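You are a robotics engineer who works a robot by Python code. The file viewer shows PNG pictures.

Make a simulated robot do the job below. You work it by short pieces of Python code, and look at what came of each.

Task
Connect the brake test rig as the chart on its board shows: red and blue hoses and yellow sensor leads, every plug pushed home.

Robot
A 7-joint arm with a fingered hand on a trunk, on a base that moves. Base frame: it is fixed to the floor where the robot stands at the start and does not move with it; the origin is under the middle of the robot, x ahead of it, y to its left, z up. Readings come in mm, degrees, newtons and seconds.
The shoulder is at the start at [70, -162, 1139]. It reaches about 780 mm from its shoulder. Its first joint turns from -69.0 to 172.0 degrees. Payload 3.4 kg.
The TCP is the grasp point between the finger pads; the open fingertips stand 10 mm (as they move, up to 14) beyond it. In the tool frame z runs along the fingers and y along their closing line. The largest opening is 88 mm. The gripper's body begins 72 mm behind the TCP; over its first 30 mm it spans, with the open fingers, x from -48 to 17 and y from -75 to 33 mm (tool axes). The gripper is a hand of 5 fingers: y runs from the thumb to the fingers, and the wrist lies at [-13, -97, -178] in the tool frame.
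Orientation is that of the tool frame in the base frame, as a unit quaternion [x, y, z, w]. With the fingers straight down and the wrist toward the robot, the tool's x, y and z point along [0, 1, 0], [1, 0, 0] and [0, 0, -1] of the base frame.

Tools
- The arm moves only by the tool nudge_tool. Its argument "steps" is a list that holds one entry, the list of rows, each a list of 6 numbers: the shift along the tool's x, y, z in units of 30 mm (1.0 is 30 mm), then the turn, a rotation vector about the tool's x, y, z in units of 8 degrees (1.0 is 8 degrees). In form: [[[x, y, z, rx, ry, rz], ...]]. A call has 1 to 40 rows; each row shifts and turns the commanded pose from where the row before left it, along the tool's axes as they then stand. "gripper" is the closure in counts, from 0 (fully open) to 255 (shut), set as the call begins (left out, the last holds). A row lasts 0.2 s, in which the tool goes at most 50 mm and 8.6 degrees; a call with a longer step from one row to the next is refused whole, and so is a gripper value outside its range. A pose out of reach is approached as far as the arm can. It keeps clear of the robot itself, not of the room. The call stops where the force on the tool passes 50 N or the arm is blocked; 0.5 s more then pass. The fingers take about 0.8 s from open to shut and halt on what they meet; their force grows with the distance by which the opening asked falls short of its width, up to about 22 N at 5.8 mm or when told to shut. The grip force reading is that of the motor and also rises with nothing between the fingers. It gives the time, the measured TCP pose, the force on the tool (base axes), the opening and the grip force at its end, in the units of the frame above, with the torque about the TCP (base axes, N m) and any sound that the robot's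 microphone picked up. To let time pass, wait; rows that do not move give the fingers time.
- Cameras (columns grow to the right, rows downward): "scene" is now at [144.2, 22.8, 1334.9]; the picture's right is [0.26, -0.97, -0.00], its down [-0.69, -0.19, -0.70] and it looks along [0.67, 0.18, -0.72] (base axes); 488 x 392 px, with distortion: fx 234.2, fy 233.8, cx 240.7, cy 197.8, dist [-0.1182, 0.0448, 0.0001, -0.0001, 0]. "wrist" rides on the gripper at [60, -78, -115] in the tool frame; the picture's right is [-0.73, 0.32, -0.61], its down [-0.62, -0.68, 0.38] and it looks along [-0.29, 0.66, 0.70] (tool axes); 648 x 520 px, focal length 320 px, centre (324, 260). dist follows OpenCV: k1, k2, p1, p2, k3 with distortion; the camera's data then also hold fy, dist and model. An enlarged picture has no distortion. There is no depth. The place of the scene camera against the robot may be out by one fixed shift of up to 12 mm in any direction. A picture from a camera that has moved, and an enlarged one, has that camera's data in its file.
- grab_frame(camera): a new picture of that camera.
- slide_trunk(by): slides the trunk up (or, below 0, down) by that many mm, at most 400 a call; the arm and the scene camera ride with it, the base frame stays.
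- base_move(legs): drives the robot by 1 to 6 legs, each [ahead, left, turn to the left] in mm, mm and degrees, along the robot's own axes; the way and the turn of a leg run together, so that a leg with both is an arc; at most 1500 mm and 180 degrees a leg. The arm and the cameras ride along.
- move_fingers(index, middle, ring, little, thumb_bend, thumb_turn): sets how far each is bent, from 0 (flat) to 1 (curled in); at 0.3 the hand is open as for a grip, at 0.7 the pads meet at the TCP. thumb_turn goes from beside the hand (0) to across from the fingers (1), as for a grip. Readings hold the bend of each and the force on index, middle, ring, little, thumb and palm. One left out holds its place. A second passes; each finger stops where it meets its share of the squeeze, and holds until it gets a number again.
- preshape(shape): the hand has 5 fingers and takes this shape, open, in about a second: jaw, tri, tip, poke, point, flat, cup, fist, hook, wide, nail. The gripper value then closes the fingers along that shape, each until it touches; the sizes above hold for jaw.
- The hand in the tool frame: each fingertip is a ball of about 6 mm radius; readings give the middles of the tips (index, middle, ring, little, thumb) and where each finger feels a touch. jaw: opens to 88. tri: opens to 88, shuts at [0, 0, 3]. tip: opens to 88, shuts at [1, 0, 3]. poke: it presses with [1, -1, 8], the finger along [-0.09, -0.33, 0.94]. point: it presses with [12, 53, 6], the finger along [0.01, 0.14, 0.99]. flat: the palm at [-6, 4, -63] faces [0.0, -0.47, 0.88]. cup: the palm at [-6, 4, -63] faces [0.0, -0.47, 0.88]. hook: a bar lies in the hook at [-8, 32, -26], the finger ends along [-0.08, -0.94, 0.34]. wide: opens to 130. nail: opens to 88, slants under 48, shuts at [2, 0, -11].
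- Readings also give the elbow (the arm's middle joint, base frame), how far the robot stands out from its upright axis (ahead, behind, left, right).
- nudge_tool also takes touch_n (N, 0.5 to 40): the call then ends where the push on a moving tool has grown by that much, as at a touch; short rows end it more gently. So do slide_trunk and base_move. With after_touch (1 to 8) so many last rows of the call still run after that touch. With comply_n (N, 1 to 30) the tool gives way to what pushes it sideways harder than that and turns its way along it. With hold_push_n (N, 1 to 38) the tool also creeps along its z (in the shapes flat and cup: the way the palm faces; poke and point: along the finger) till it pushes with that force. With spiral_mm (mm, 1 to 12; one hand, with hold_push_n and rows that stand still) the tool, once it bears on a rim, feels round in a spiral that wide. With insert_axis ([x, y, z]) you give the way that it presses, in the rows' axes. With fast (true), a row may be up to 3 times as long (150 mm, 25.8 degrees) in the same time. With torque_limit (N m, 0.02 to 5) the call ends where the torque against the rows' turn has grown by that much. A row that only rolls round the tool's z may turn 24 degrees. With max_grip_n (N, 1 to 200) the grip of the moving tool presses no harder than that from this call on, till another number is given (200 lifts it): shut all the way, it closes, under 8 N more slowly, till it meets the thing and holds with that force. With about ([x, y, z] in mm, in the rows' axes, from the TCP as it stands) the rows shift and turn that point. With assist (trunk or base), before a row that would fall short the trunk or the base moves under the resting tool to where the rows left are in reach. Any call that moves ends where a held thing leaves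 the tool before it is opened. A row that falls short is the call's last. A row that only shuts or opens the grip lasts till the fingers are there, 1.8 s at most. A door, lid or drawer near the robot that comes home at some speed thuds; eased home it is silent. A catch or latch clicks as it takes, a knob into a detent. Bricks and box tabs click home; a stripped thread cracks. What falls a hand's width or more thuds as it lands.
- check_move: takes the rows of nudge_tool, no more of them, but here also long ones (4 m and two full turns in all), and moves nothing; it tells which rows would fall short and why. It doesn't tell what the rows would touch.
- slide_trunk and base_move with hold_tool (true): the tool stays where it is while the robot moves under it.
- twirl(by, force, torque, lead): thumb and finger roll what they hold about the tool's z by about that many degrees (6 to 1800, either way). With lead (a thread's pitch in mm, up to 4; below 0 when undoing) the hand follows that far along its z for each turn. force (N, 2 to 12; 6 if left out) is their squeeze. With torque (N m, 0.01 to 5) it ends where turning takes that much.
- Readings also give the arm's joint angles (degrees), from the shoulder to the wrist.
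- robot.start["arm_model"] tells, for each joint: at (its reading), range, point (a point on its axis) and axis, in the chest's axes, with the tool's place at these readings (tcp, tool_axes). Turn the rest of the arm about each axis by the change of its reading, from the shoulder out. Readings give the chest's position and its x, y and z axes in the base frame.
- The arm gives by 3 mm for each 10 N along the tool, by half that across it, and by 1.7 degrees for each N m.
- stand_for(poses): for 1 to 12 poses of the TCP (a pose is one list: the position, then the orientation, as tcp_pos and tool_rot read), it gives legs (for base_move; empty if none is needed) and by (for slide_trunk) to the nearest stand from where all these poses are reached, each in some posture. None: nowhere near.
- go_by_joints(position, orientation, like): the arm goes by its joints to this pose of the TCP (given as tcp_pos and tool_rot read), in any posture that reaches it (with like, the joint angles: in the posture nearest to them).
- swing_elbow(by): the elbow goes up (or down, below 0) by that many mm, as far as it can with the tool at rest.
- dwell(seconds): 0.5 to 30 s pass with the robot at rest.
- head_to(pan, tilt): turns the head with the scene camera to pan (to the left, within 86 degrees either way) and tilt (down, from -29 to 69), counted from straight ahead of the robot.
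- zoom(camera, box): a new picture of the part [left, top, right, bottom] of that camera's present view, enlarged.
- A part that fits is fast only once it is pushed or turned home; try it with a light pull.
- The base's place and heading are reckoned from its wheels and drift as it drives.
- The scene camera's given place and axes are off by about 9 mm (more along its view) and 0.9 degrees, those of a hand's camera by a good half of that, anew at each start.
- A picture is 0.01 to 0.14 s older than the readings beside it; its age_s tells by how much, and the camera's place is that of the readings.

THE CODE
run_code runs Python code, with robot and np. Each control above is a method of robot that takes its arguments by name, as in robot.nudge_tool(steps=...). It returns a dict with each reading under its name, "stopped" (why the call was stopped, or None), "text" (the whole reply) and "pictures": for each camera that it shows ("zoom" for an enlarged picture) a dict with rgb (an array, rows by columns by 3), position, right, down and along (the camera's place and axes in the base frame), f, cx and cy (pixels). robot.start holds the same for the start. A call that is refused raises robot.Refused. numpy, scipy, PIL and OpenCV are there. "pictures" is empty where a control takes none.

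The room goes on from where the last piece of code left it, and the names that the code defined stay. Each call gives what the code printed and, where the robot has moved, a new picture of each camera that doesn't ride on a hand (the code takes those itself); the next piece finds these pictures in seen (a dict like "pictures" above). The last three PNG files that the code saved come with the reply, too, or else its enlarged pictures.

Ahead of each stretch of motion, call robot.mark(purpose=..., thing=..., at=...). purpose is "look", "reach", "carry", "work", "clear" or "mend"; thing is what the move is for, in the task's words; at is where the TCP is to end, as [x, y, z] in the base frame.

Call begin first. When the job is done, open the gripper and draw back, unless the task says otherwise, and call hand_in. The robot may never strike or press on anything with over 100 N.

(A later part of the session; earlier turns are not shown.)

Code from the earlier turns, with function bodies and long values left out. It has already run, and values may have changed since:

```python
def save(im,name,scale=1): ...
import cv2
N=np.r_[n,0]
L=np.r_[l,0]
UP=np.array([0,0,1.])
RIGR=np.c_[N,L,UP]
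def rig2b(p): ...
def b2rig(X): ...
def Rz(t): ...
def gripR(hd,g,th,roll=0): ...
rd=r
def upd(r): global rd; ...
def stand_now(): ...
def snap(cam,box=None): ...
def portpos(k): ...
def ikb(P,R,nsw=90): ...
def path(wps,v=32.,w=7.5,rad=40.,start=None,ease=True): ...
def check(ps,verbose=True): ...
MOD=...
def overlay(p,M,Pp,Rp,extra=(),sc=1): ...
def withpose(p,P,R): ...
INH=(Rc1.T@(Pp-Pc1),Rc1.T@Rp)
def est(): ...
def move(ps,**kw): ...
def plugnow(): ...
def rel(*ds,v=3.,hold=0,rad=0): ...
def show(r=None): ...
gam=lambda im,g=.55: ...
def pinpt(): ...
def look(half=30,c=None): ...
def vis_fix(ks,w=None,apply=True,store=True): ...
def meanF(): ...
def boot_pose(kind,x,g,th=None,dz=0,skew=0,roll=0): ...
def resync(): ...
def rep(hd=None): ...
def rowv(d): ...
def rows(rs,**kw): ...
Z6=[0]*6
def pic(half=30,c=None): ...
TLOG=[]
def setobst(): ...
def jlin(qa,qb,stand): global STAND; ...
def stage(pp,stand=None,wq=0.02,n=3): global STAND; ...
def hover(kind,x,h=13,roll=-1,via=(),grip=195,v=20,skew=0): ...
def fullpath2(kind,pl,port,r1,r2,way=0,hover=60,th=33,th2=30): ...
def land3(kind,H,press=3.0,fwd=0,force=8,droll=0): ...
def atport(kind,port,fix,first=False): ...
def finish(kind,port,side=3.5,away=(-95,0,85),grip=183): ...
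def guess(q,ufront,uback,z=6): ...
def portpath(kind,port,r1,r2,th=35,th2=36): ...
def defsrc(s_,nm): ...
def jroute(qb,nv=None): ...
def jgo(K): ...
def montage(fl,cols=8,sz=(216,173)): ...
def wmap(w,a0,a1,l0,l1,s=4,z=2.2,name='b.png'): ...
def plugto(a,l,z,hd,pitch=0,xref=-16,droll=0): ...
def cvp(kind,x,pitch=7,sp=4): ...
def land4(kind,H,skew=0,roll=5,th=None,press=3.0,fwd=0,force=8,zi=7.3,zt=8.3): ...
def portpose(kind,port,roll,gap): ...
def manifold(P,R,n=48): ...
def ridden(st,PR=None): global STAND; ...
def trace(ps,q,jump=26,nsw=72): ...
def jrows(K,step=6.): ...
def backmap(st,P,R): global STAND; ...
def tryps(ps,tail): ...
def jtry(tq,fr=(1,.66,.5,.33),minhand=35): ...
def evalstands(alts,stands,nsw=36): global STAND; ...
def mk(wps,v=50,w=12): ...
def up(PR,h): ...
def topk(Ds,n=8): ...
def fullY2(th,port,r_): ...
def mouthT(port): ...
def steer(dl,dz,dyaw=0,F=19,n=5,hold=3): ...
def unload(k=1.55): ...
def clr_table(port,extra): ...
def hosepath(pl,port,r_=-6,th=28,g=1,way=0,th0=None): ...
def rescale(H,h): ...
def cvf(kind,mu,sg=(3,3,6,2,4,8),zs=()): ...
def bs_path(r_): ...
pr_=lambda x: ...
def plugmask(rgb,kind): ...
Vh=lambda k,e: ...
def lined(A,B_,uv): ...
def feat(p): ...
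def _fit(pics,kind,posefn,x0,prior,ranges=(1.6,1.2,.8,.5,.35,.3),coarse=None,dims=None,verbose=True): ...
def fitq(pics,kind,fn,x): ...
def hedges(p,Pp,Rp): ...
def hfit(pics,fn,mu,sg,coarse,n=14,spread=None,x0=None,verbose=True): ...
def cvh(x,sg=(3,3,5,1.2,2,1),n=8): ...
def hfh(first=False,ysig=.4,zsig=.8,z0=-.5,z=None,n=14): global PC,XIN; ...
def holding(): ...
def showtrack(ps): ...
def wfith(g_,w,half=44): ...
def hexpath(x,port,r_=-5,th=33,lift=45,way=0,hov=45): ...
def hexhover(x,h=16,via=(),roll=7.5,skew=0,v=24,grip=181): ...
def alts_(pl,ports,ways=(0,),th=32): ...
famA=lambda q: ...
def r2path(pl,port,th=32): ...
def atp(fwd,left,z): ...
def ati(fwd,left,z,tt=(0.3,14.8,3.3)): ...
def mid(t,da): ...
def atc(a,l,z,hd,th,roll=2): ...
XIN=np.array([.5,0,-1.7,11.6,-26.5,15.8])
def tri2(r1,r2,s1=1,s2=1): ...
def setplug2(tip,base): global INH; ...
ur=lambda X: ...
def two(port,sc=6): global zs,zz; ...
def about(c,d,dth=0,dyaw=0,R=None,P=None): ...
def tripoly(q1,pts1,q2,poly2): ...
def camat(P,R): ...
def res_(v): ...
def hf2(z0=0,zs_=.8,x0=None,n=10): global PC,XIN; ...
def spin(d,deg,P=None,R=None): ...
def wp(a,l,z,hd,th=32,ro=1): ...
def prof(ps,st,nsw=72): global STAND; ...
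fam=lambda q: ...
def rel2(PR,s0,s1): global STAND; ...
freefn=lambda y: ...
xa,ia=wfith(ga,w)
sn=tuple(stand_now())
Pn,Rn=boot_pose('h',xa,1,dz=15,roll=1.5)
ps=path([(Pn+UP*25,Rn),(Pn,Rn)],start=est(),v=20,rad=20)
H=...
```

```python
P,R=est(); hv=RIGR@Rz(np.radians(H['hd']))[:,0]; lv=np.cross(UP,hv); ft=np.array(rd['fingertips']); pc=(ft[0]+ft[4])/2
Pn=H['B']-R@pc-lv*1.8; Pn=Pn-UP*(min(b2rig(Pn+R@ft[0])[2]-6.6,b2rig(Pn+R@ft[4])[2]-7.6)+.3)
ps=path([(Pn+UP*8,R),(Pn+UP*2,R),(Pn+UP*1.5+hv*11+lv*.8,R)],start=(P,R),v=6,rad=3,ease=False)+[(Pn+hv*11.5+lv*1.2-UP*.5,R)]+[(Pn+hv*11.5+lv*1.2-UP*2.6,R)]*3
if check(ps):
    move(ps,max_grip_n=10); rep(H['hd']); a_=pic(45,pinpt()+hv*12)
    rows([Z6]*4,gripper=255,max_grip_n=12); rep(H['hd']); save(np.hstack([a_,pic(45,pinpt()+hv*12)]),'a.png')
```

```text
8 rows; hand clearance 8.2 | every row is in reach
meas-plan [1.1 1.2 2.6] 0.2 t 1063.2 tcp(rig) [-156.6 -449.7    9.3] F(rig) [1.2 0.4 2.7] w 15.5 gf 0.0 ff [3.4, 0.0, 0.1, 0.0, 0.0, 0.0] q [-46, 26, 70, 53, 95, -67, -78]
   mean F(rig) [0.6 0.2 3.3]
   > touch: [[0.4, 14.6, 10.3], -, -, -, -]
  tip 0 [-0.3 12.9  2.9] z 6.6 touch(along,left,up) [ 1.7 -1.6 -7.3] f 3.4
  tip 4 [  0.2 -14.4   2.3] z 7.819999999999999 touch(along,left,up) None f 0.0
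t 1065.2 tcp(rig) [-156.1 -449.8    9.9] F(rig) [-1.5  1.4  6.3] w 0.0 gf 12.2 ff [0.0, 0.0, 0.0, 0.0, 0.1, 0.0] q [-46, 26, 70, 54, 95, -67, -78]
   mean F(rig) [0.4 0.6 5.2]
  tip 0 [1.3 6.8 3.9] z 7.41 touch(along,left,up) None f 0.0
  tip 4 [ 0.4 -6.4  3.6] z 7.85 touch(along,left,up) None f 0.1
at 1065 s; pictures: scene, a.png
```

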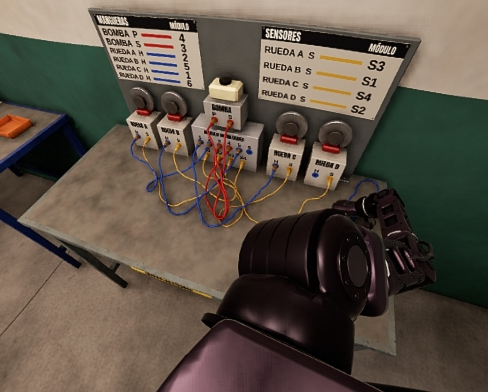

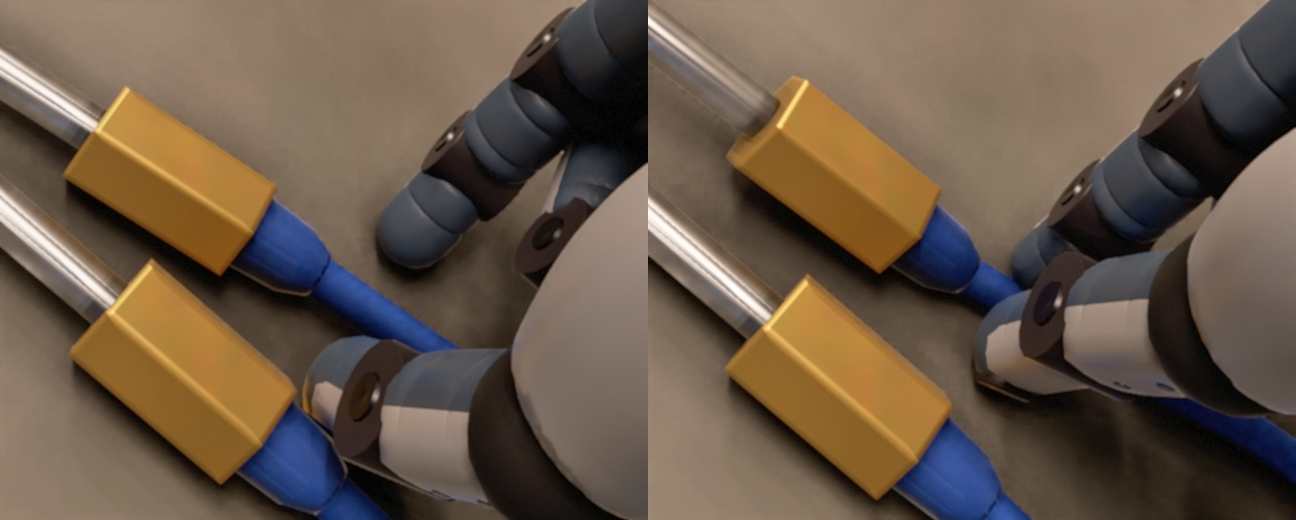

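```python
BACK=36
robot.mark(purpose='carry',thing='blue hose plug toward RUEDA D H',at=rig2b([-178,-325,14]).tolist())
F=meanF()[2]; rows([rowv((0,0,F/2.6)),rowv((0,0,4)),rowv((0,0,7)),rowv((0,0,4))],max_grip_n=14); rep(H['hd'])
w,im=hfm([[0,0,-2,-5,-10,0],[0,0,-2,0,0,0],[0,0,-2,-5,-18,0]],sg=(3,1.5,1.5,12,14,20),ranges=(3,2.2,1.4,.8,.5,.35)); save(np.hstack([gam(w['rgb'],.8),im]),'a.png')
```

```text
t 1066.4 tcp(rig) [-156.8 -451.1   26.2] F(rig) [-1.   0.2  0. ] w 0.0 gf 6.8 ff [0.1, 0.0, 0.0, 0.1, 0.0, 0.1] q [-48, 25, 71, 58, 95, -67, -75]
  tip 0 [6.3 8.3 5.5] z 21.37 touch(along,left,up) None f 0.1
  tip 4 [ 4.3 -6.3  4. ] z 22.92 touch(along,left,up) None f 0.0
   72.6 [ 3.3 -0.6 -0.6  8.4  4.4 57.6]
   3.5 [ -0.1  -0.1  -0.9  -8.3 -13.1   1.9]
   3.5 [ -0.1  -0.   -1.   -6.5 -19.6   0.9]
plug axis [-0.942  0.326 -0.072] centre [-194.  -436.6   19. ] in tool [38.3 -4.6 11.9]
  dt 0.25
at 1067 s; pictures: scene, a.png
```

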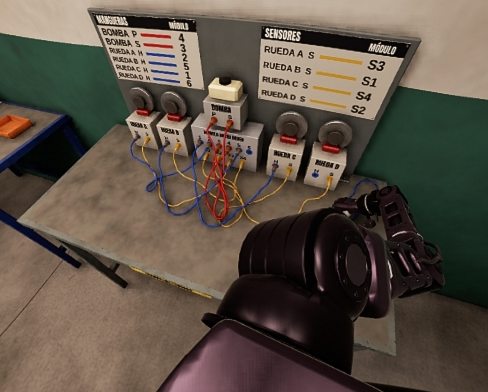

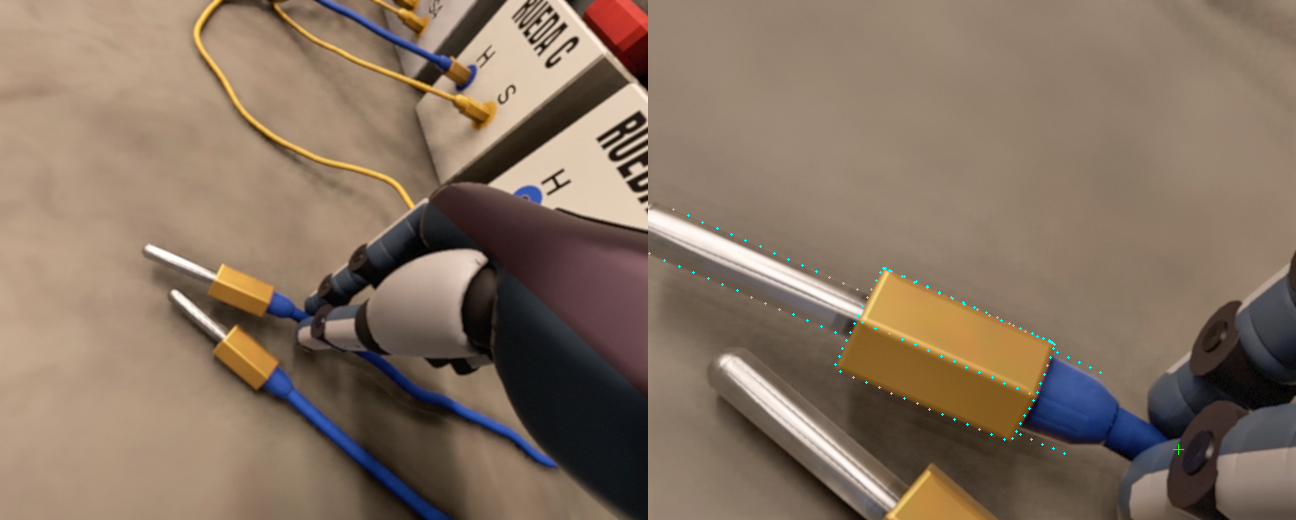

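```python
ps=path([plugto(-192,-385,24,135,3,xref=-17),plugto(-183,-309,22,110,4,xref=-17)],start=est(),v=20,w=6.5,rad=30); showtrack(ps)
if check(ps):
    r=move(ps); rep(110)
    w,im=hfm([XIN,XIN+[0,0,0,6,0,0],XIN+[0,0,0,12,0,0],XIN+[0,0,0,3,-8,0]],sg=(3,1.5,1.5,12,14,20),ranges=(3,2.2,1.4,.8,.5,.35),fix=['DH']); save(np.hstack([gam(w['rgb'],.8),im]),'a.png')
    wmap(withpose(w,*est()),-260,-110,-400,-220,s=5,z=3,name='b.png')
```

```text
margin 17 [[-49, 24, 70, 61, 95, -64, -70], [-43, 13, 74, 81, 75, -59, -41], [-39, 8, 69, 96, 51, -52, -6], [-33, 6, 66, 102, 32, -55, 14]]
10 rows; hand clearance 26.6 | every row is in reach
meas-plan [-0.9 -0.6  1.3] 0.19 t 1069.0 tcp(rig) [-176.8 -331.8   27.3] F(rig) [ 0.2 -0.2 -1.8] w 0.0 gf 6.0 ff [0.0, 0.1, 0.1, 0.0, 0.0, 0.0] q [-35, 6, 65, 102, 32, -55, 16]
  tip 0 [0.9 6.3 5.4] z 22.84 touch(along,left,up) None f 0.0
  tip 4 [-0.1 -5.6  4. ] z 24.39 touch(along,left,up) None f 0.0
   74.2 [-0.1 -0.3 -0.1 11.2 11.7 71.5]
   73.3 [-0.1 -0.3 -0.1 11.2 11.7 71.5]
   50.1 [ 0.1 -0.6  0.4 12.  11.5 65.1]
  hole DH off(l,z) [-1.13  0.49] r 3.69 47
  fix [ 0.05  1.08 -0.49]
plug axis [-0.384  0.902 -0.196] centre [-190.7 -297.2   16.7] in tool [33.4 -6.5 15.3]
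  dt 0.89
at 1069 s; pictures: scene, a.png, b.png
```

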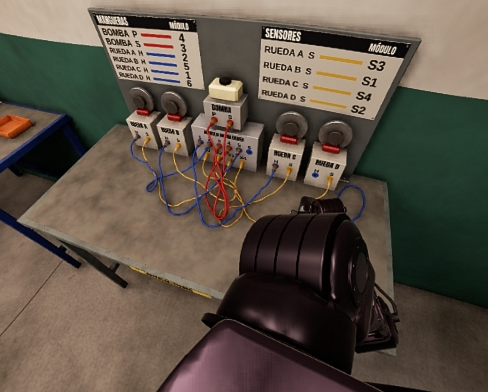

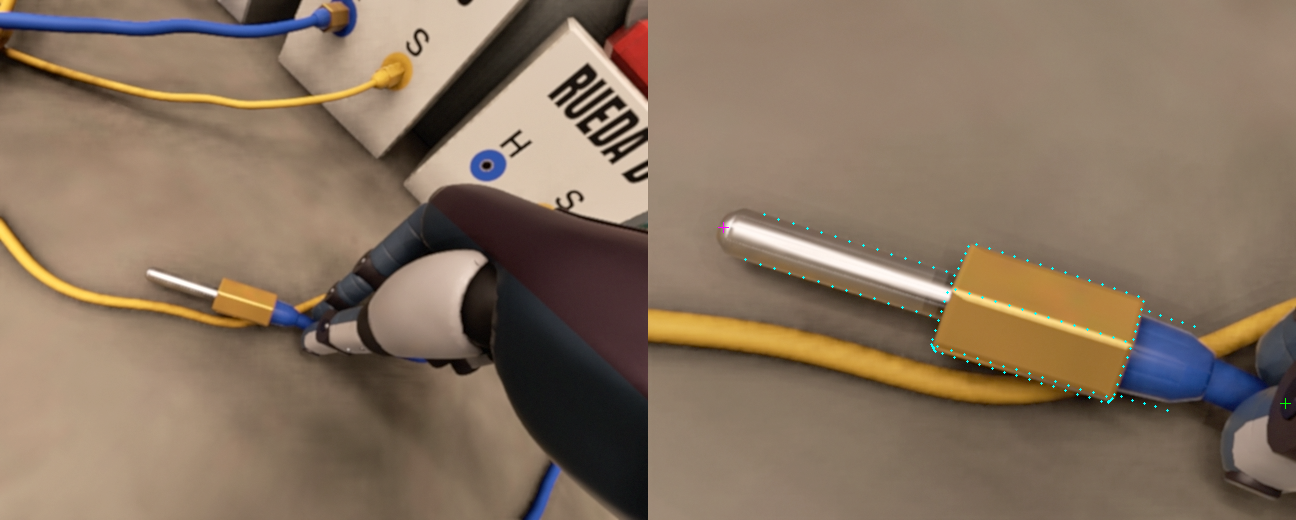

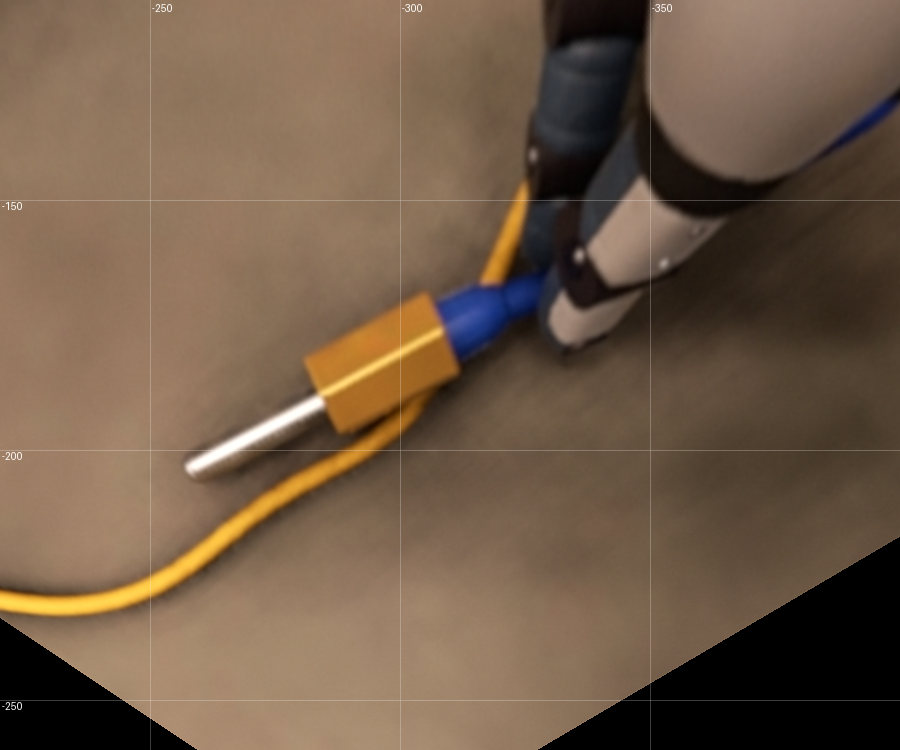

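```python
Pp,Rp=plugnow(); Bn=b2rig(Pp-Rp[:,0]*18); d=np.array([-176.5,-313.5,10.8])-Bn; print(Bn.round(1),d.round(1))
move(rel((d[0],d[1],-1),(d[0],d[1],d[2]),v=4,hold=1)); rep(113)
rows([Z6]*4,gripper=200)
w=withpose(snap('wrist'),*est()); vis_fix(['DH'],w,store=False); w=withpose(w,*est())
c0=np.array([-176.5,-313.5])+18*np.array([np.cos(np.radians(113)),np.sin(np.radians(113))])
yb,Pp,Rp,im=propfit(np.r_[c0,113],w,pitch=6); save(np.hstack([gam(w['rgb'],.8),im]),'a.png')
```

```text
[-183.8 -313.5   20.2] [ 7.3 -0.  -9.4]
meas-plan [ 1.6 -0.4 -1.6] 0.16 t 1070.2 tcp(rig) [-167.7 -330.5   15.6] F(rig) [ 0.5 -0.1 -0.1] w 0.0 gf 6.5 ff [0.1, 0.1, 0.0, 0.1, 0.1, 0.0] q [-34, 7, 65, 98, 33, -52, 14]
  tip 0 [0.9 6.3 5.4] z 12.430000000000001 touch(along,left,up) None f 0.1
  tip 4 [-0.1 -5.6  4. ] z 13.99 touch(along,left,up) None f 0.1
t 1071.8 tcp(rig) [-168.2 -330.9   15.2] F(rig) [ 0.4 -0.5 -0.6] w 20.9 gf 0.0 ff [0.0, 0.0, 0.0, 0.0, 0.0, 0.0] q [-34, 7, 65, 98, 33, -52, 14]
   mean F(rig) [0.  0.1 0.2]
  hole DH off(l,z) [-0.49 -0.03] r 3.68 47
  fix [0.09 0.45 0.  ]
   51.8 [-183.3 -299.7  131.    -0.4    3.7   -0.3]
   48.6 [-183.4 -299.7  129.2   -0.4    3.8   -2.9]
   46.2 [-183.7 -300.1  126.8   -0.4    9.2   -2.5]
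axis heights hex/boot [np.float64(7.8), np.float64(8.2), np.float64(9.0)]
at 1072 s; pictures: scene, a.png
```

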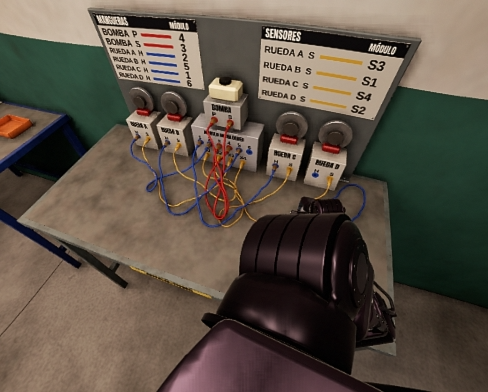

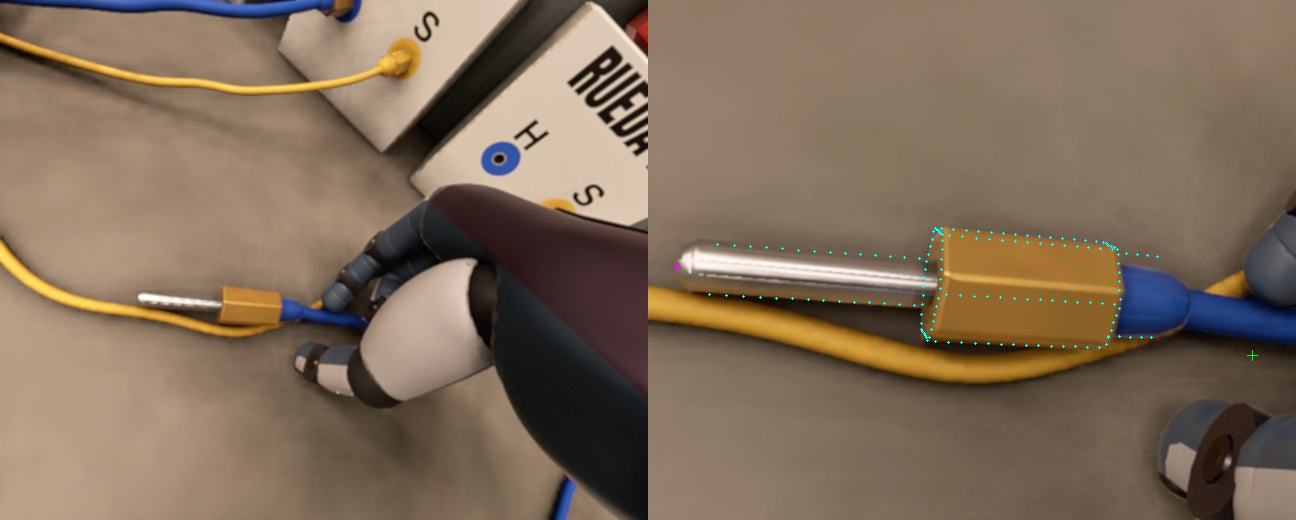

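```python
w,z1=look(42,Pp+Rp[:,0]*4); out=[]
for r0 in (-22,-10,0,12,24):
    for p0_ in (0,6):
        y=hfit([z1],freefn,[yb[0],yb[1],7.2+p0_*.15,128,p0_,r0],[3,3,.8,6,4,20],(0,0,0,0,0,0),n=4,spread=[.5,.5,.4,1.5,1.5,4],verbose=False); out.append((fitq([z1],'h',freefn,y),y))
out.sort(key=lambda t:-t[0])
for sc_,y in out[:5]: print(round(sc_,1),y.round(1))
y1=out[0][1]; Pp,Rp=freefn(y1); print('boot',b2rig(Pp-Rp[:,0]*18).round(1))
save(gam(overlay(z1,MOD['h'],Pp,Rp,extra=[pinpt()]),.7),'a.png'); save(pic(20,Pp-Rp[:,0]*18),'b.png')
```

```text
76.9 [-183.6 -300.     7.3  130.4    2.1   20.8]
76.9 [-183.8 -300.     7.7  130.2    2.5   20.6]
76.9 [-183.6 -300.     7.3  130.4    2.1  -39.2]
76.8 [-183.8 -300.     7.7  130.2    2.5   20.6]
76.8 [-183.6 -300.     7.3  130.4    2.1   20.8]
boot [-171.9 -313.7    8. ]
at 1072 s; pictures: a.png, b.png
```

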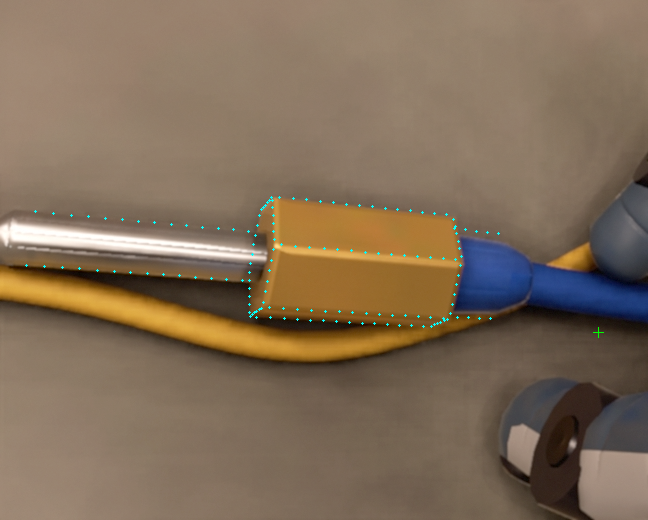

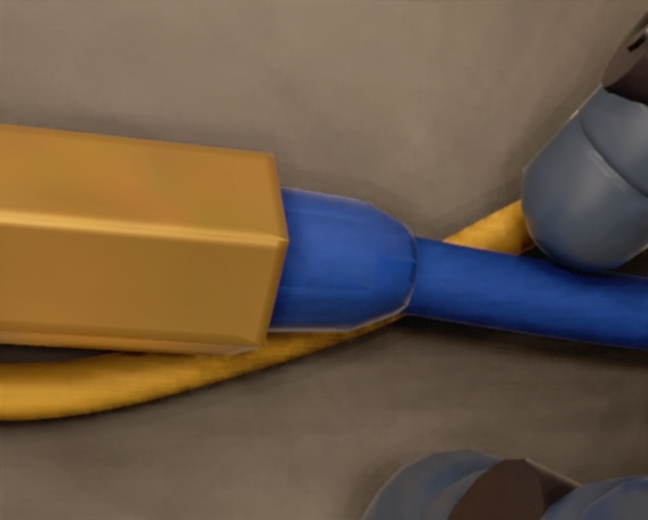

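```python
TH,BACK=32,18.5
B=Pp-Rp[:,0]*BACK; Rn=RIGR@gripR(y1[3]-3,1,TH,1.); pc=np.array([0.1,-.8,2.6]); Pn=B-Rn@pc; P,R=est()
robot.mark(purpose='reach',thing='boot of the blue hose plug',at=Pn.tolist())
ps=path([(P+UP*5,R),(Pn+UP*7,Rn)],start=(P,R),v=8,w=6,rad=5); showtrack(ps)
if check(ps):
    move(ps,gripper=192)
    w=withpose(snap('wrist'),*est()); vis_fix(['DH'],w,store=False); w,z2=look(42,Pp+Rp[:,0]*6)
    y2=hfit([z2],freefn,y1,[2,2,.7,4,3,6],(2,2,0,0,0,0),n=8,spread=[.5,.5,.4,1.5,1.5,3]); Pp,Rp=freefn(y2); B=Pp-Rp[:,0]*BACK
    print('boot',b2rig(B).round(1),'boot-pinch',((B-pinpt())@RIGR@Rz(np.radians(y2[3]))).round(1))
    save(np.hstack([gam(w['rgb'],.8),gam(overlay(z2,MOD['h'],Pp,Rp,extra=[pinpt()]),.7)]),'a.png')
```

```text
margin 25 [[-36, 9, 63, 99, 34, -51, 17], [-36, 12, 67, 89, 61, -52, -7], [-40, 20, 63, 74, 90, -54, -29], [-40, 23, 62, 68, 97, -56, -36]]
9 rows; hand clearance 16.7 | every row is in reach
meas-plan [-0.1 -0.2  1.8] 0.39 t 1074.0 tcp(rig) [-170.2 -315.1   19.3] F(rig) [0.7 0.  1. ] w 22.8 gf 0.0 ff [0.0, 0.1, 0.0, 0.0, 0.0, 0.1] q [-37, 20, 66, 70, 91, -60, -35]
  no hole
   71.6 [-184.9 -300.2    7.4  131.     2.4   20.7]
   56.9 [-185.2 -300.5    7.8  130.8    2.6   14.7]
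boot [-172.8 -314.1    8.2] boot-pinch [ 1.3  1.3 -7.9]
at 1074 s; pictures: scene, a.png
```

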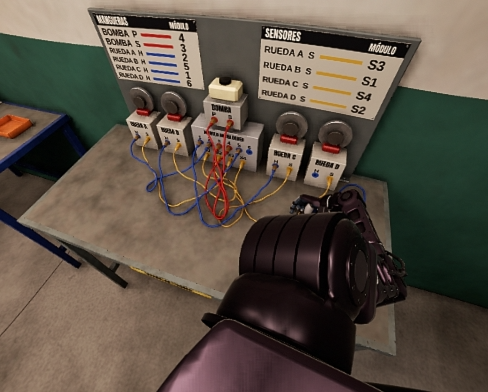

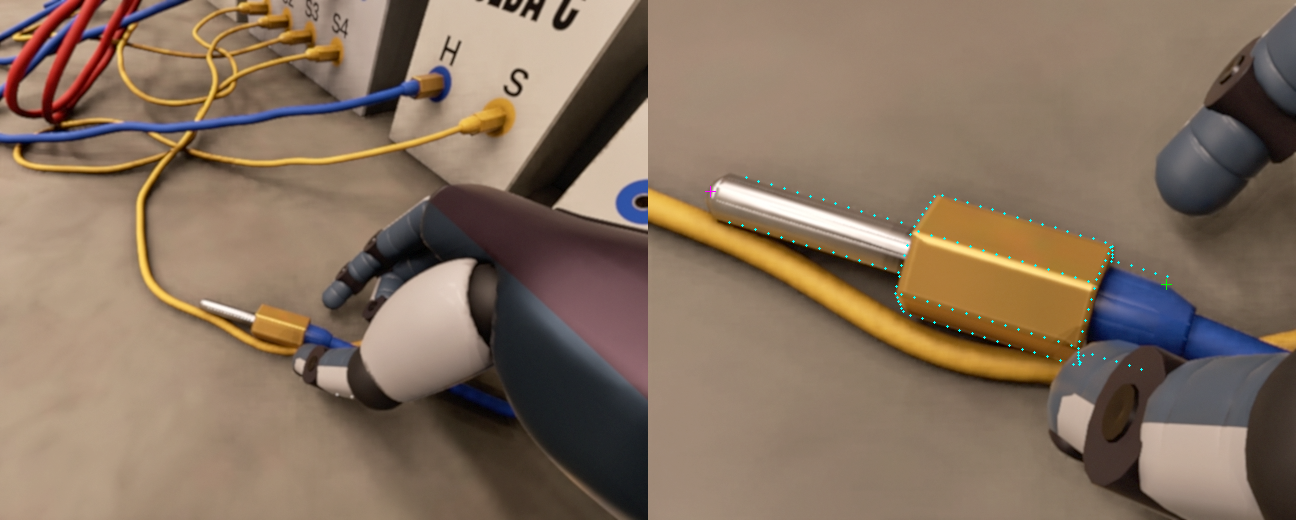

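```python
H=dict(B=B,hd=y2[3],x=y2)
if land4('h',H,skew=-2,roll=1.5,press=2.6,force=14,zi=6.6,zt=7.6):
    rows([Z6]*4,gripper=255,max_grip_n=14); rep(H['hd']); a_=pic(28,pinpt())
    robot.mark(purpose='carry',thing='blue hose plug to RUEDA D H',at=(portpos('DH')-N*72).tolist())
    F=meanF()[2]; rows([rowv((0,0,F/2.6)),rowv((0,0,4)),rowv((0,0,7)),rowv((0,0,8))],max_grip_n=14); rep(H['hd'])
    XIN=np.array([0,0,0,3,0,20.]); TLOG.clear(); im=hfh(z0=0); w=snap('wrist'); save(np.hstack([a_,im]),'a.png'); save(gam(w['rgb'],.8),'b.png')
```

```text
6 rows; hand clearance 7.3 | every row is in reach
meas-plan [0.4 1.1 3. ] 0.26 t 1075.7 tcp(rig) [-170.  -312.8    9.8] F(rig) [-0.   0.3  9.1] w 22.1 gf 0.2 ff [6.9, 0.0, 0.1, 0.1, 2.5, 0.1] q [-36, 22, 65, 65, 92, -61, -38]
   mean F(rig) [-0.6  0.4  9.1]
   > touch: [[-3.9, 15.9, 8.0], -, -, -, [-5.1, -19.7, 8.1]]
  tip 0 [-0.3 14.7  3.3] z 6.859999999999999 touch(along,left,up) [-0.6 -1.  -5.9] f 6.9
  tip 4 [  0.2 -17.9   2.2] z 8.82 touch(along,left,up) [-1.3  2.  -7.8] f 2.5
t 1077.1 tcp(rig) [-170.8 -313.5    9.6] F(rig) [1.9 0.7 8.7] w 0.0 gf 14.5 ff [20.5, 0.0, 0.1, 0.2, 17.4, 0.0] q [-36, 22, 65, 65, 92, -61, -38]
   mean F(rig) [ 1.7  1.5 10.1]
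   > touch: [[0.0, 6.8, 6.4], -, -, -, [-0.8, -5.8, 4.0]]
  tip 0 [2.1 7.6 5.6] z 6.59 touch(along,left,up) [-1.3  0.9 -1.8] f 20.5
  tip 4 [ 0.1 -9.   3.5] z 7.71 touch(along,left,up) [-0.6 -3.2 -1. ] f 17.4
t 1078.3 tcp(rig) [-173.4 -314.    29.7] F(rig) [ 0.1 -0.  -0.7] w 0.0 gf 6.2 ff [8.6, 0.0, 0.1, 0.0, 8.6, 0.0] q [-38, 21, 66, 72, 91, -61, -33]
   > touch: [[1.1, 4.6, 2.9], -, -, -, [-1.3, -5.7, 3.9]]
  tip 0 [1.1 6.9 3.5] z 27.44 touch(along,left,up) [-0.2  2.3  0.6] f 8.6
  tip 4 [ -1.6 -10.1   2.4] z 27.490000000000002 touch(along,left,up) [ 0.9 -4.4 -1.3] f 8.6
   55.2 [-0.6  0.4 -1.   8.6  1.9 16.7]
   54.0 [-0.6  0.5 -0.8  9.5  0.4 15.5]
   52.4 [-0.5  0.4 -1.1  7.4  4.1 18.3]
plug axis [-0.74   0.671 -0.03 ] centre [-188.7 -302.6   24.9] in tool [14.  -3.9 14. ]
  PC [-0.14 -0.68  3.26]
at 1078 s; pictures: scene, a.png, b.png
```

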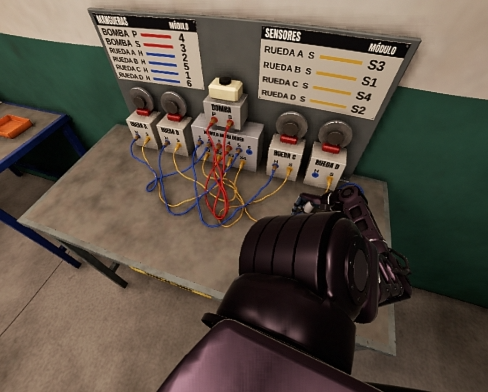

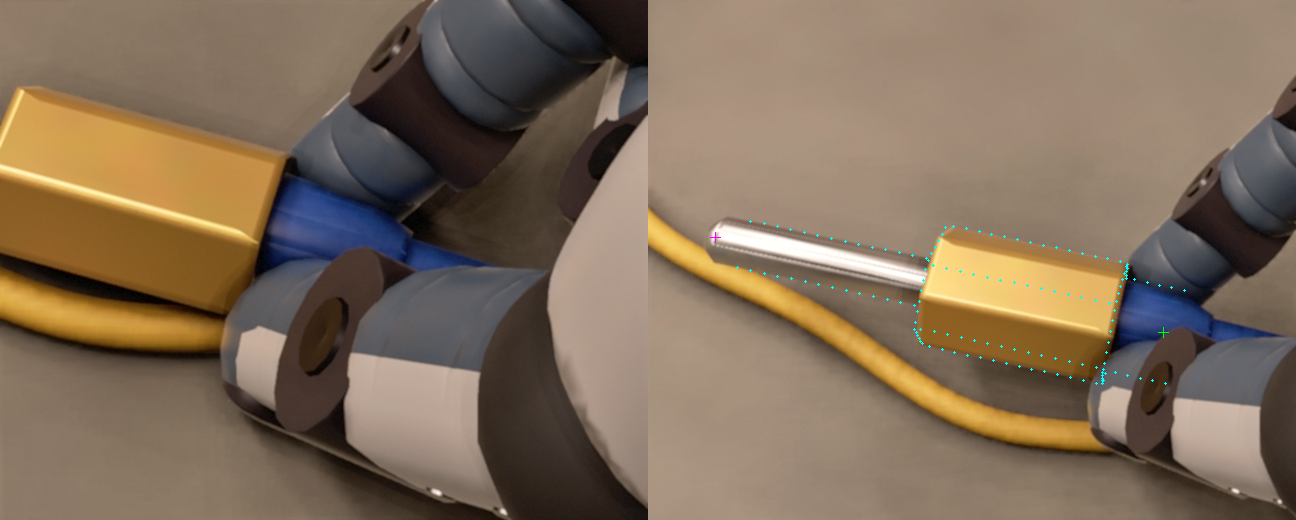

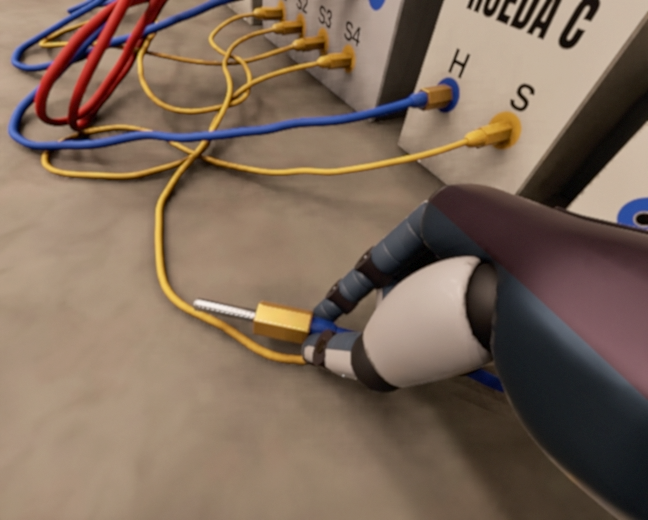

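```python
w,im=hfm([XIN+[0,0,.8,0,-2,d] for d in (0,12,22,32)],sg=(2.5,.8,.8,12,14,30),ranges=(1.4,.9,.6,.4,.3))
E_=aimtip('DH',15,-4,1,-2)
ps=path([plugto(-228,-285,30,116,0),plugto(-282,-282,36,78,0),plugto(-268,-318,46,34,0),plugto(-170,-348,58,2,1,droll=-2),E_],start=est(),v=22,w=6.5,rad=40)
showtrack(ps); print(np.degrees(np.arctan2(E_[1][:,2]@N,-E_[1][:,2]@UP)),np.degrees(np.arctan2(E_[1][:,1]@N,-E_[1][:,1]@L)))
ok=check(ps+[(E_[0]+N*44,E_[1])]); save(im,'a.png')
```

```text
76.8 [-0.8  0.9 -1.   9.5  0.8 46.6]
   76.7 [-0.8  0.9 -1.1  9.5  0.8 46.5]
   76.5 [-0.8  0.9 -1.1  9.5  0.8 46.4]
plug axis [-0.751  0.661 -0.01 ] centre [-188.8 -302.6   25.5] in tool [14.4 -4.  13.5]
  dt 0.32
margin -3 [[-41, 20, 64, 76, 92, -57, -28], [34, -11, 134, 121, 28, -74, -27], [52, -6, 132, 119, -20, -33, 28], [45, 21, 112, 75, -95, -48, 110]]
31.08493121133881 -13.525753444122696
29 rows; hand clearance 23.9 | would fall short: row 7, 18, 19, 20, 21, 22, 23, 24, 25, 26, 27, 28, 29 (row 7: the arm would meet the robot's body; short by 7.0 mm and 5.0 degrees; another posture of the arm reaches the last pose; with assist the robot looks for a place from which the rows are in reach)
at 1078 s; pictures: scene, a.png
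```

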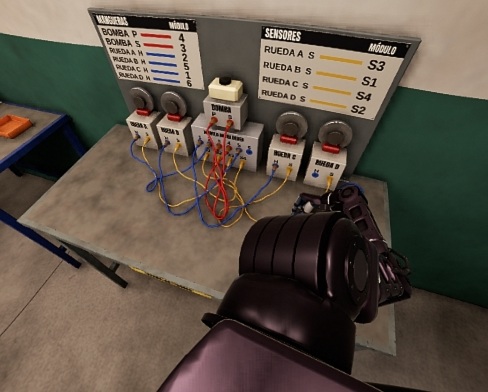

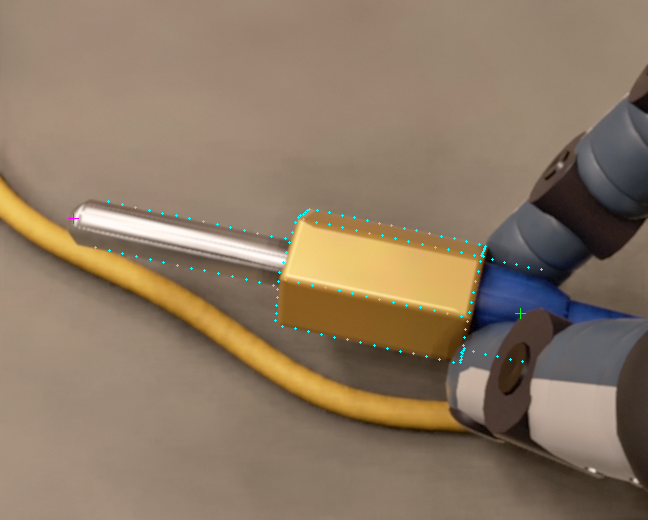

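```python
var={'a':[(-200,-290,32,112),(-222,-290,40,72),(-205,-320,50,30),(-145,-348,58,2)],
     'b':[(-190,-285,34,108),(-195,-275,44,66),(-178,-305,54,26),(-130,-345,58,0)],
     'c':[(-180,-300,38,105),(-180,-305,48,62),(-160,-330,56,24),(-120,-350,58,0)],
     'd':[(-205,-270,32,112),(-225,-240,40,72),(-200,-270,50,28),(-140,-335,58,0)]}
PS={}
for k,v_ in var.items():
    PS[k]=path([plugto(*p,0,droll=d) for p,d in zip(v_,(0,0,-1,-2))]+[E_],start=est(),v=22,w=6.5,rad=35); print(k,end=' '); check(PS[k]+[(E_[0]+N*44,E_[1])]); showtrack(PS[k])
```

```text
a 28 rows; hand clearance 23.9 | would fall short: row 9 (row 9: the arm would meet the robot's body; short by 4.0 mm and 6.0 degrees; another posture of the arm reaches the last pose; with assist the robot looks for a place from which the rows are in reach)
margin 5 [[-41, 20, 64, 75, 92, -57, -29], [27, -4, 125, 114, 22, -73, -19], [49, -2, 126, 113, -27, -34, 34], [45, 21, 112, 75, -95, -48, 110]]
b 27 rows; hand clearance 23.9 | would fall short: row 13 (row 13: the arm would meet the robot's body; short by 3.0 mm and 6.0 degrees; another posture of the arm reaches the last pose; with assist the robot looks for a place from which the rows are in reach)
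margin 8 [[-41, 21, 64, 74, 92, -57, -29], [21, -3, 117, 109, 23, -73, -14], [51, -1, 125, 112, -27, -33, 30], [45, 21, 112, 75, -95, -48, 110]]
c 27 rows; hand clearance 23.9 | every row is in reach
margin 10 [[-41, 21, 64, 74, 93, -57, -29], [11, -2, 111, 106, 27, -72, -7], [44, 0, 122, 111, -24, -39, 30], [45, 21, 112, 75, -95, -48, 110]]
d 28 rows; hand clearance 23.9 | would fall short: row 9 (row 9: the arm would meet the robot's body; short by 5.0 mm and 6.0 degrees; another posture of the arm reaches the last pose; with assist the robot looks for a place from which the rows are in reach)
margin 4 [[-40, 20, 64, 75, 92, -57, -29], [34, -8, 123, 115, 18, -68, -20], [57, -2, 128, 110, -36, -25, 38], [45, 21, 112, 75, -95, -48, 110]]
at 1078 s; pictures: scene
```

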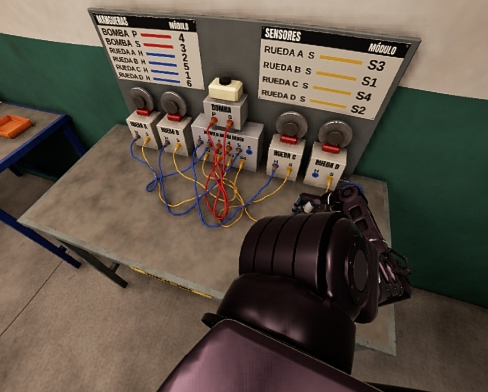

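```python
var={'e':[(-210,-288,20,112),(-240,-288,19,72),(-222,-318,24,30),(-150,-348,52,2)],
     'f':[(-200,-290,20,112),(-222,-290,19,72),(-205,-320,24,30),(-145,-348,52,2)],
     'g':[(-200,-300,20,114),(-222,-320,19,76),(-212,-360,24,34),(-150,-370,52,4)],
     'h':[(-190,-285,20,110),(-203,-272,20,68),(-188,-302,28,26),(-135,-345,54,0)]}
for k,v_ in var.items():
    PS[k]=path([plugto(*p,0,droll=d) for p,d in zip(v_,(0,0,-1,-2))]+[E_],start=est(),v=22,w=6.5,rad=35); print(k,end=' '); check(PS[k]+[(E_[0]+N*44,E_[1])]); showtrack(PS[k])
```

```text
e 28 rows; hand clearance 22.6 | would fall short: row 8 (row 8: the arm would meet the robot's body; short by 4.0 mm and 6.0 degrees; another posture of the arm reaches the last pose; with assist the robot looks for a place from which the rows are in reach)
margin 4 [[-41, 20, 63, 75, 92, -57, -29], [29, -6, 129, 112, 25, -70, -24], [47, -4, 127, 110, -29, -30, 41], [45, 21, 112, 75, -95, -48, 110]]
f 28 rows; hand clearance 22.6 | every row is in reach
margin 6 [[-41, 21, 63, 74, 92, -57, -29], [26, -5, 124, 110, 24, -69, -20], [46, -3, 126, 109, -28, -31, 38], [45, 21, 112, 75, -95, -48, 110]]
g 28 rows; hand clearance 22.6 | would fall short: row 9 (row 9: the arm would meet the robot's body; short by 5.0 mm and 6.0 degrees; another posture of the arm reaches the last pose; with assist the robot looks for a place from which the rows are in reach)
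margin 5 [[-41, 21, 63, 74, 93, -57, -30], [21, -4, 126, 108, 27, -71, -19], [39, -3, 124, 110, -24, -37, 40], [45, 21, 112, 75, -95, -48, 110]]
h 27 rows; hand clearance 23.4 | would fall short: row 12, 13, 14, 15 (row 12: joint 5 at its end (1 is at the shoulder); short by 1.0 mm and 4.0 degrees; another posture of the arm reaches the last pose; with assist the robot looks for a place from which the rows are in reach)
margin 8 [[-40, 21, 63, 74, 92, -57, -29], [23, -3, 120, 106, 23, -70, -19], [48, -3, 126, 107, -29, -29, 37], [45, 21, 112, 75, -95, -48, 110]]
at 1078 s; pictures: scene
```

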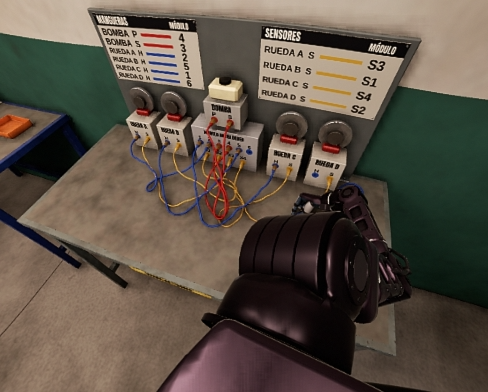

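```python
ps=PS['f']; hds=[np.degrees(np.arctan2(*((R_@INH[1][:,0])@RIGR)[1::-1])) for P_,R_ in ps]; k=int(np.argmin(np.abs(np.array(hds)-27))); print(k,len(ps),b2rig(ps[k][0]))
r=move(ps[:k+1]); rep(25)
if not r.get('stopped'):
    w,im=hfm([XIN,XIN+[0,0,0,10,0,0],XIN+[0,0,-1,18,-3,0]],sg=(2.5,.8,1.2,14,14,20),fix=['DH']); save(np.hstack([gam(w['rgb'],.8),im]),'a.png')
else: save(gam(snap('wrist')['rgb'],.8),'a.png')
```

```text
19 28 [-195.178 -328.205   32.801]
meas-plan [ 2.   1.5 -1.6] 0.23 t 1083.6 tcp(rig) [-192.5 -326.6   31.2] F(rig) [-0.5  0.5  0.9] w 0.0 gf 6.1 ff [13.0, 0.0, 0.0, 0.0, 13.8, 0.1] q [-21, -2, 52, 109, 150, 81, -57]
   > touch: [[0.6, 2.0, 3.4], -, -, -, [-4.6, -7.1, 3.4]]
  tip 0 [0.7 3.9 4.3] z 28.720000000000002 touch(along,left,up) [-0.2  2.   0.7] f 13.0
  tip 4 [-6.2 -9.9  3.2] z 26.12 touch(along,left,up) [ 0.9 -3.   0.7] f 13.8
   40.4 [ 0.1  1.3 -1.5 35.5  1.  68. ]
   24.3 [-0.   0.4 -0.9 32.8  5.6 60.8]
   20.2 [-0.2  0.  -1.1 19.  -8.4 37.3]
  hole DH off(l,z) [-1.76  0.61] r 3.68 47
  fix [ 0.34  1.55 -0.74]
plug axis [0.644 0.765 0.001] centre [-179.3 -309.2   26.5] in tool [ 12.2 -12.1  12.8]
  dt 1.07
at 1084 s; pictures: scene, a.png
```

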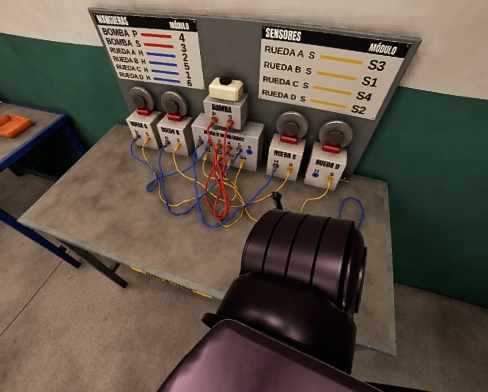

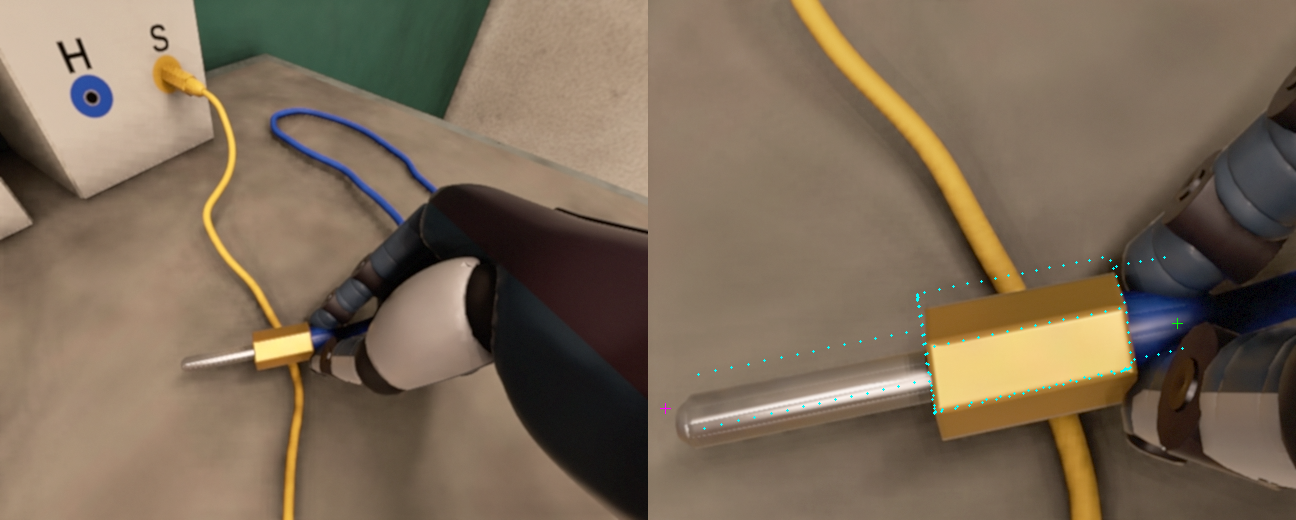

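```python
w,im=hfm([np.array([0,1,-1,y_,p_,r_]) for y_,p_ in ((40,0),(38,6),(43,-4)) for r_ in (45,60,75,90)],sg=(2.5,1.5,1.5,14,14,30),ranges=(1.8,1.2,.8,.5,.35)); save(im,'a.png')
s=snap('scene'); z=snap('scene',[270,150,410,262]); save(cv2.resize(gam(z['rgb'],.8),None,fx=2,fy=2,interpolation=cv2.INTER_CUBIC),'b.png')
for yaw in (30,20,10,4):
    Pn,Rn=aimtip('DH',15,yaw,0,-2); ps=path([(Pn,Rn),(Pn+N*25,Rn)],start=est(),v=22,w=6.5,rad=0)
    print(yaw,np.degrees(np.arctan2(Rn[:,1]@N,-Rn[:,1]@L)).round(),end=' '); check(ps); showtrack(ps)
```

```text
72.2 [-1.5  3.1 -3.5 34.4  1.1 90.9]
   72.2 [-1.5  3.  -3.5 34.3  1.3 93. ]
   71.8 [-1.5  3.  -3.5 34.4  1.3 92.8]
plug axis [ 0.659  0.752 -0.001] centre [-181.  -308.1   24.5] in tool [  9.9 -13.5  13.8]
  dt 1.05
30 -4.0 10 rows; hand clearance 0.4 | every row is in reach
margin 4 [[-14, -4, 60, 107, 146, 77, -64], [30, 2, 106, 98, 127, 47, -99], [34, 16, 110, 85, 112, 45, -91], [36, 23, 111, 75, 103, 43, -84]]
20 -14.0 10 rows; hand clearance 6.4 | every row is in reach
margin 4 [[-14, -4, 60, 107, 146, 78, -63], [31, 3, 105, 96, 119, 49, -91], [40, 18, 111, 80, 96, 47, -75], [40, 26, 112, 69, 87, 48, -67]]
10 -24.0 10 rows; hand clearance 18.5 | every row is in reach
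margin 3 [[-13, -4, 59, 107, 145, 78, -63], [39, 5, 111, 94, 109, 45, -86], [46, 23, 116, 73, 78, 49, -59], [46, 31, 117, 60, 70, 53, -50]]
4 -30.0 11 rows; hand clearance 22.1 | every row is in reach
margin 3 [[-13, -4, 59, 107, 145, 78, -63], [40, 4, 111, 95, 108, 45, -86], [49, 26, 118, 68, 69, 53, -50], [49, 36, 123, 53, 57, 57, -39]]
at 1084 s; pictures: scene, a.png, b.png
```

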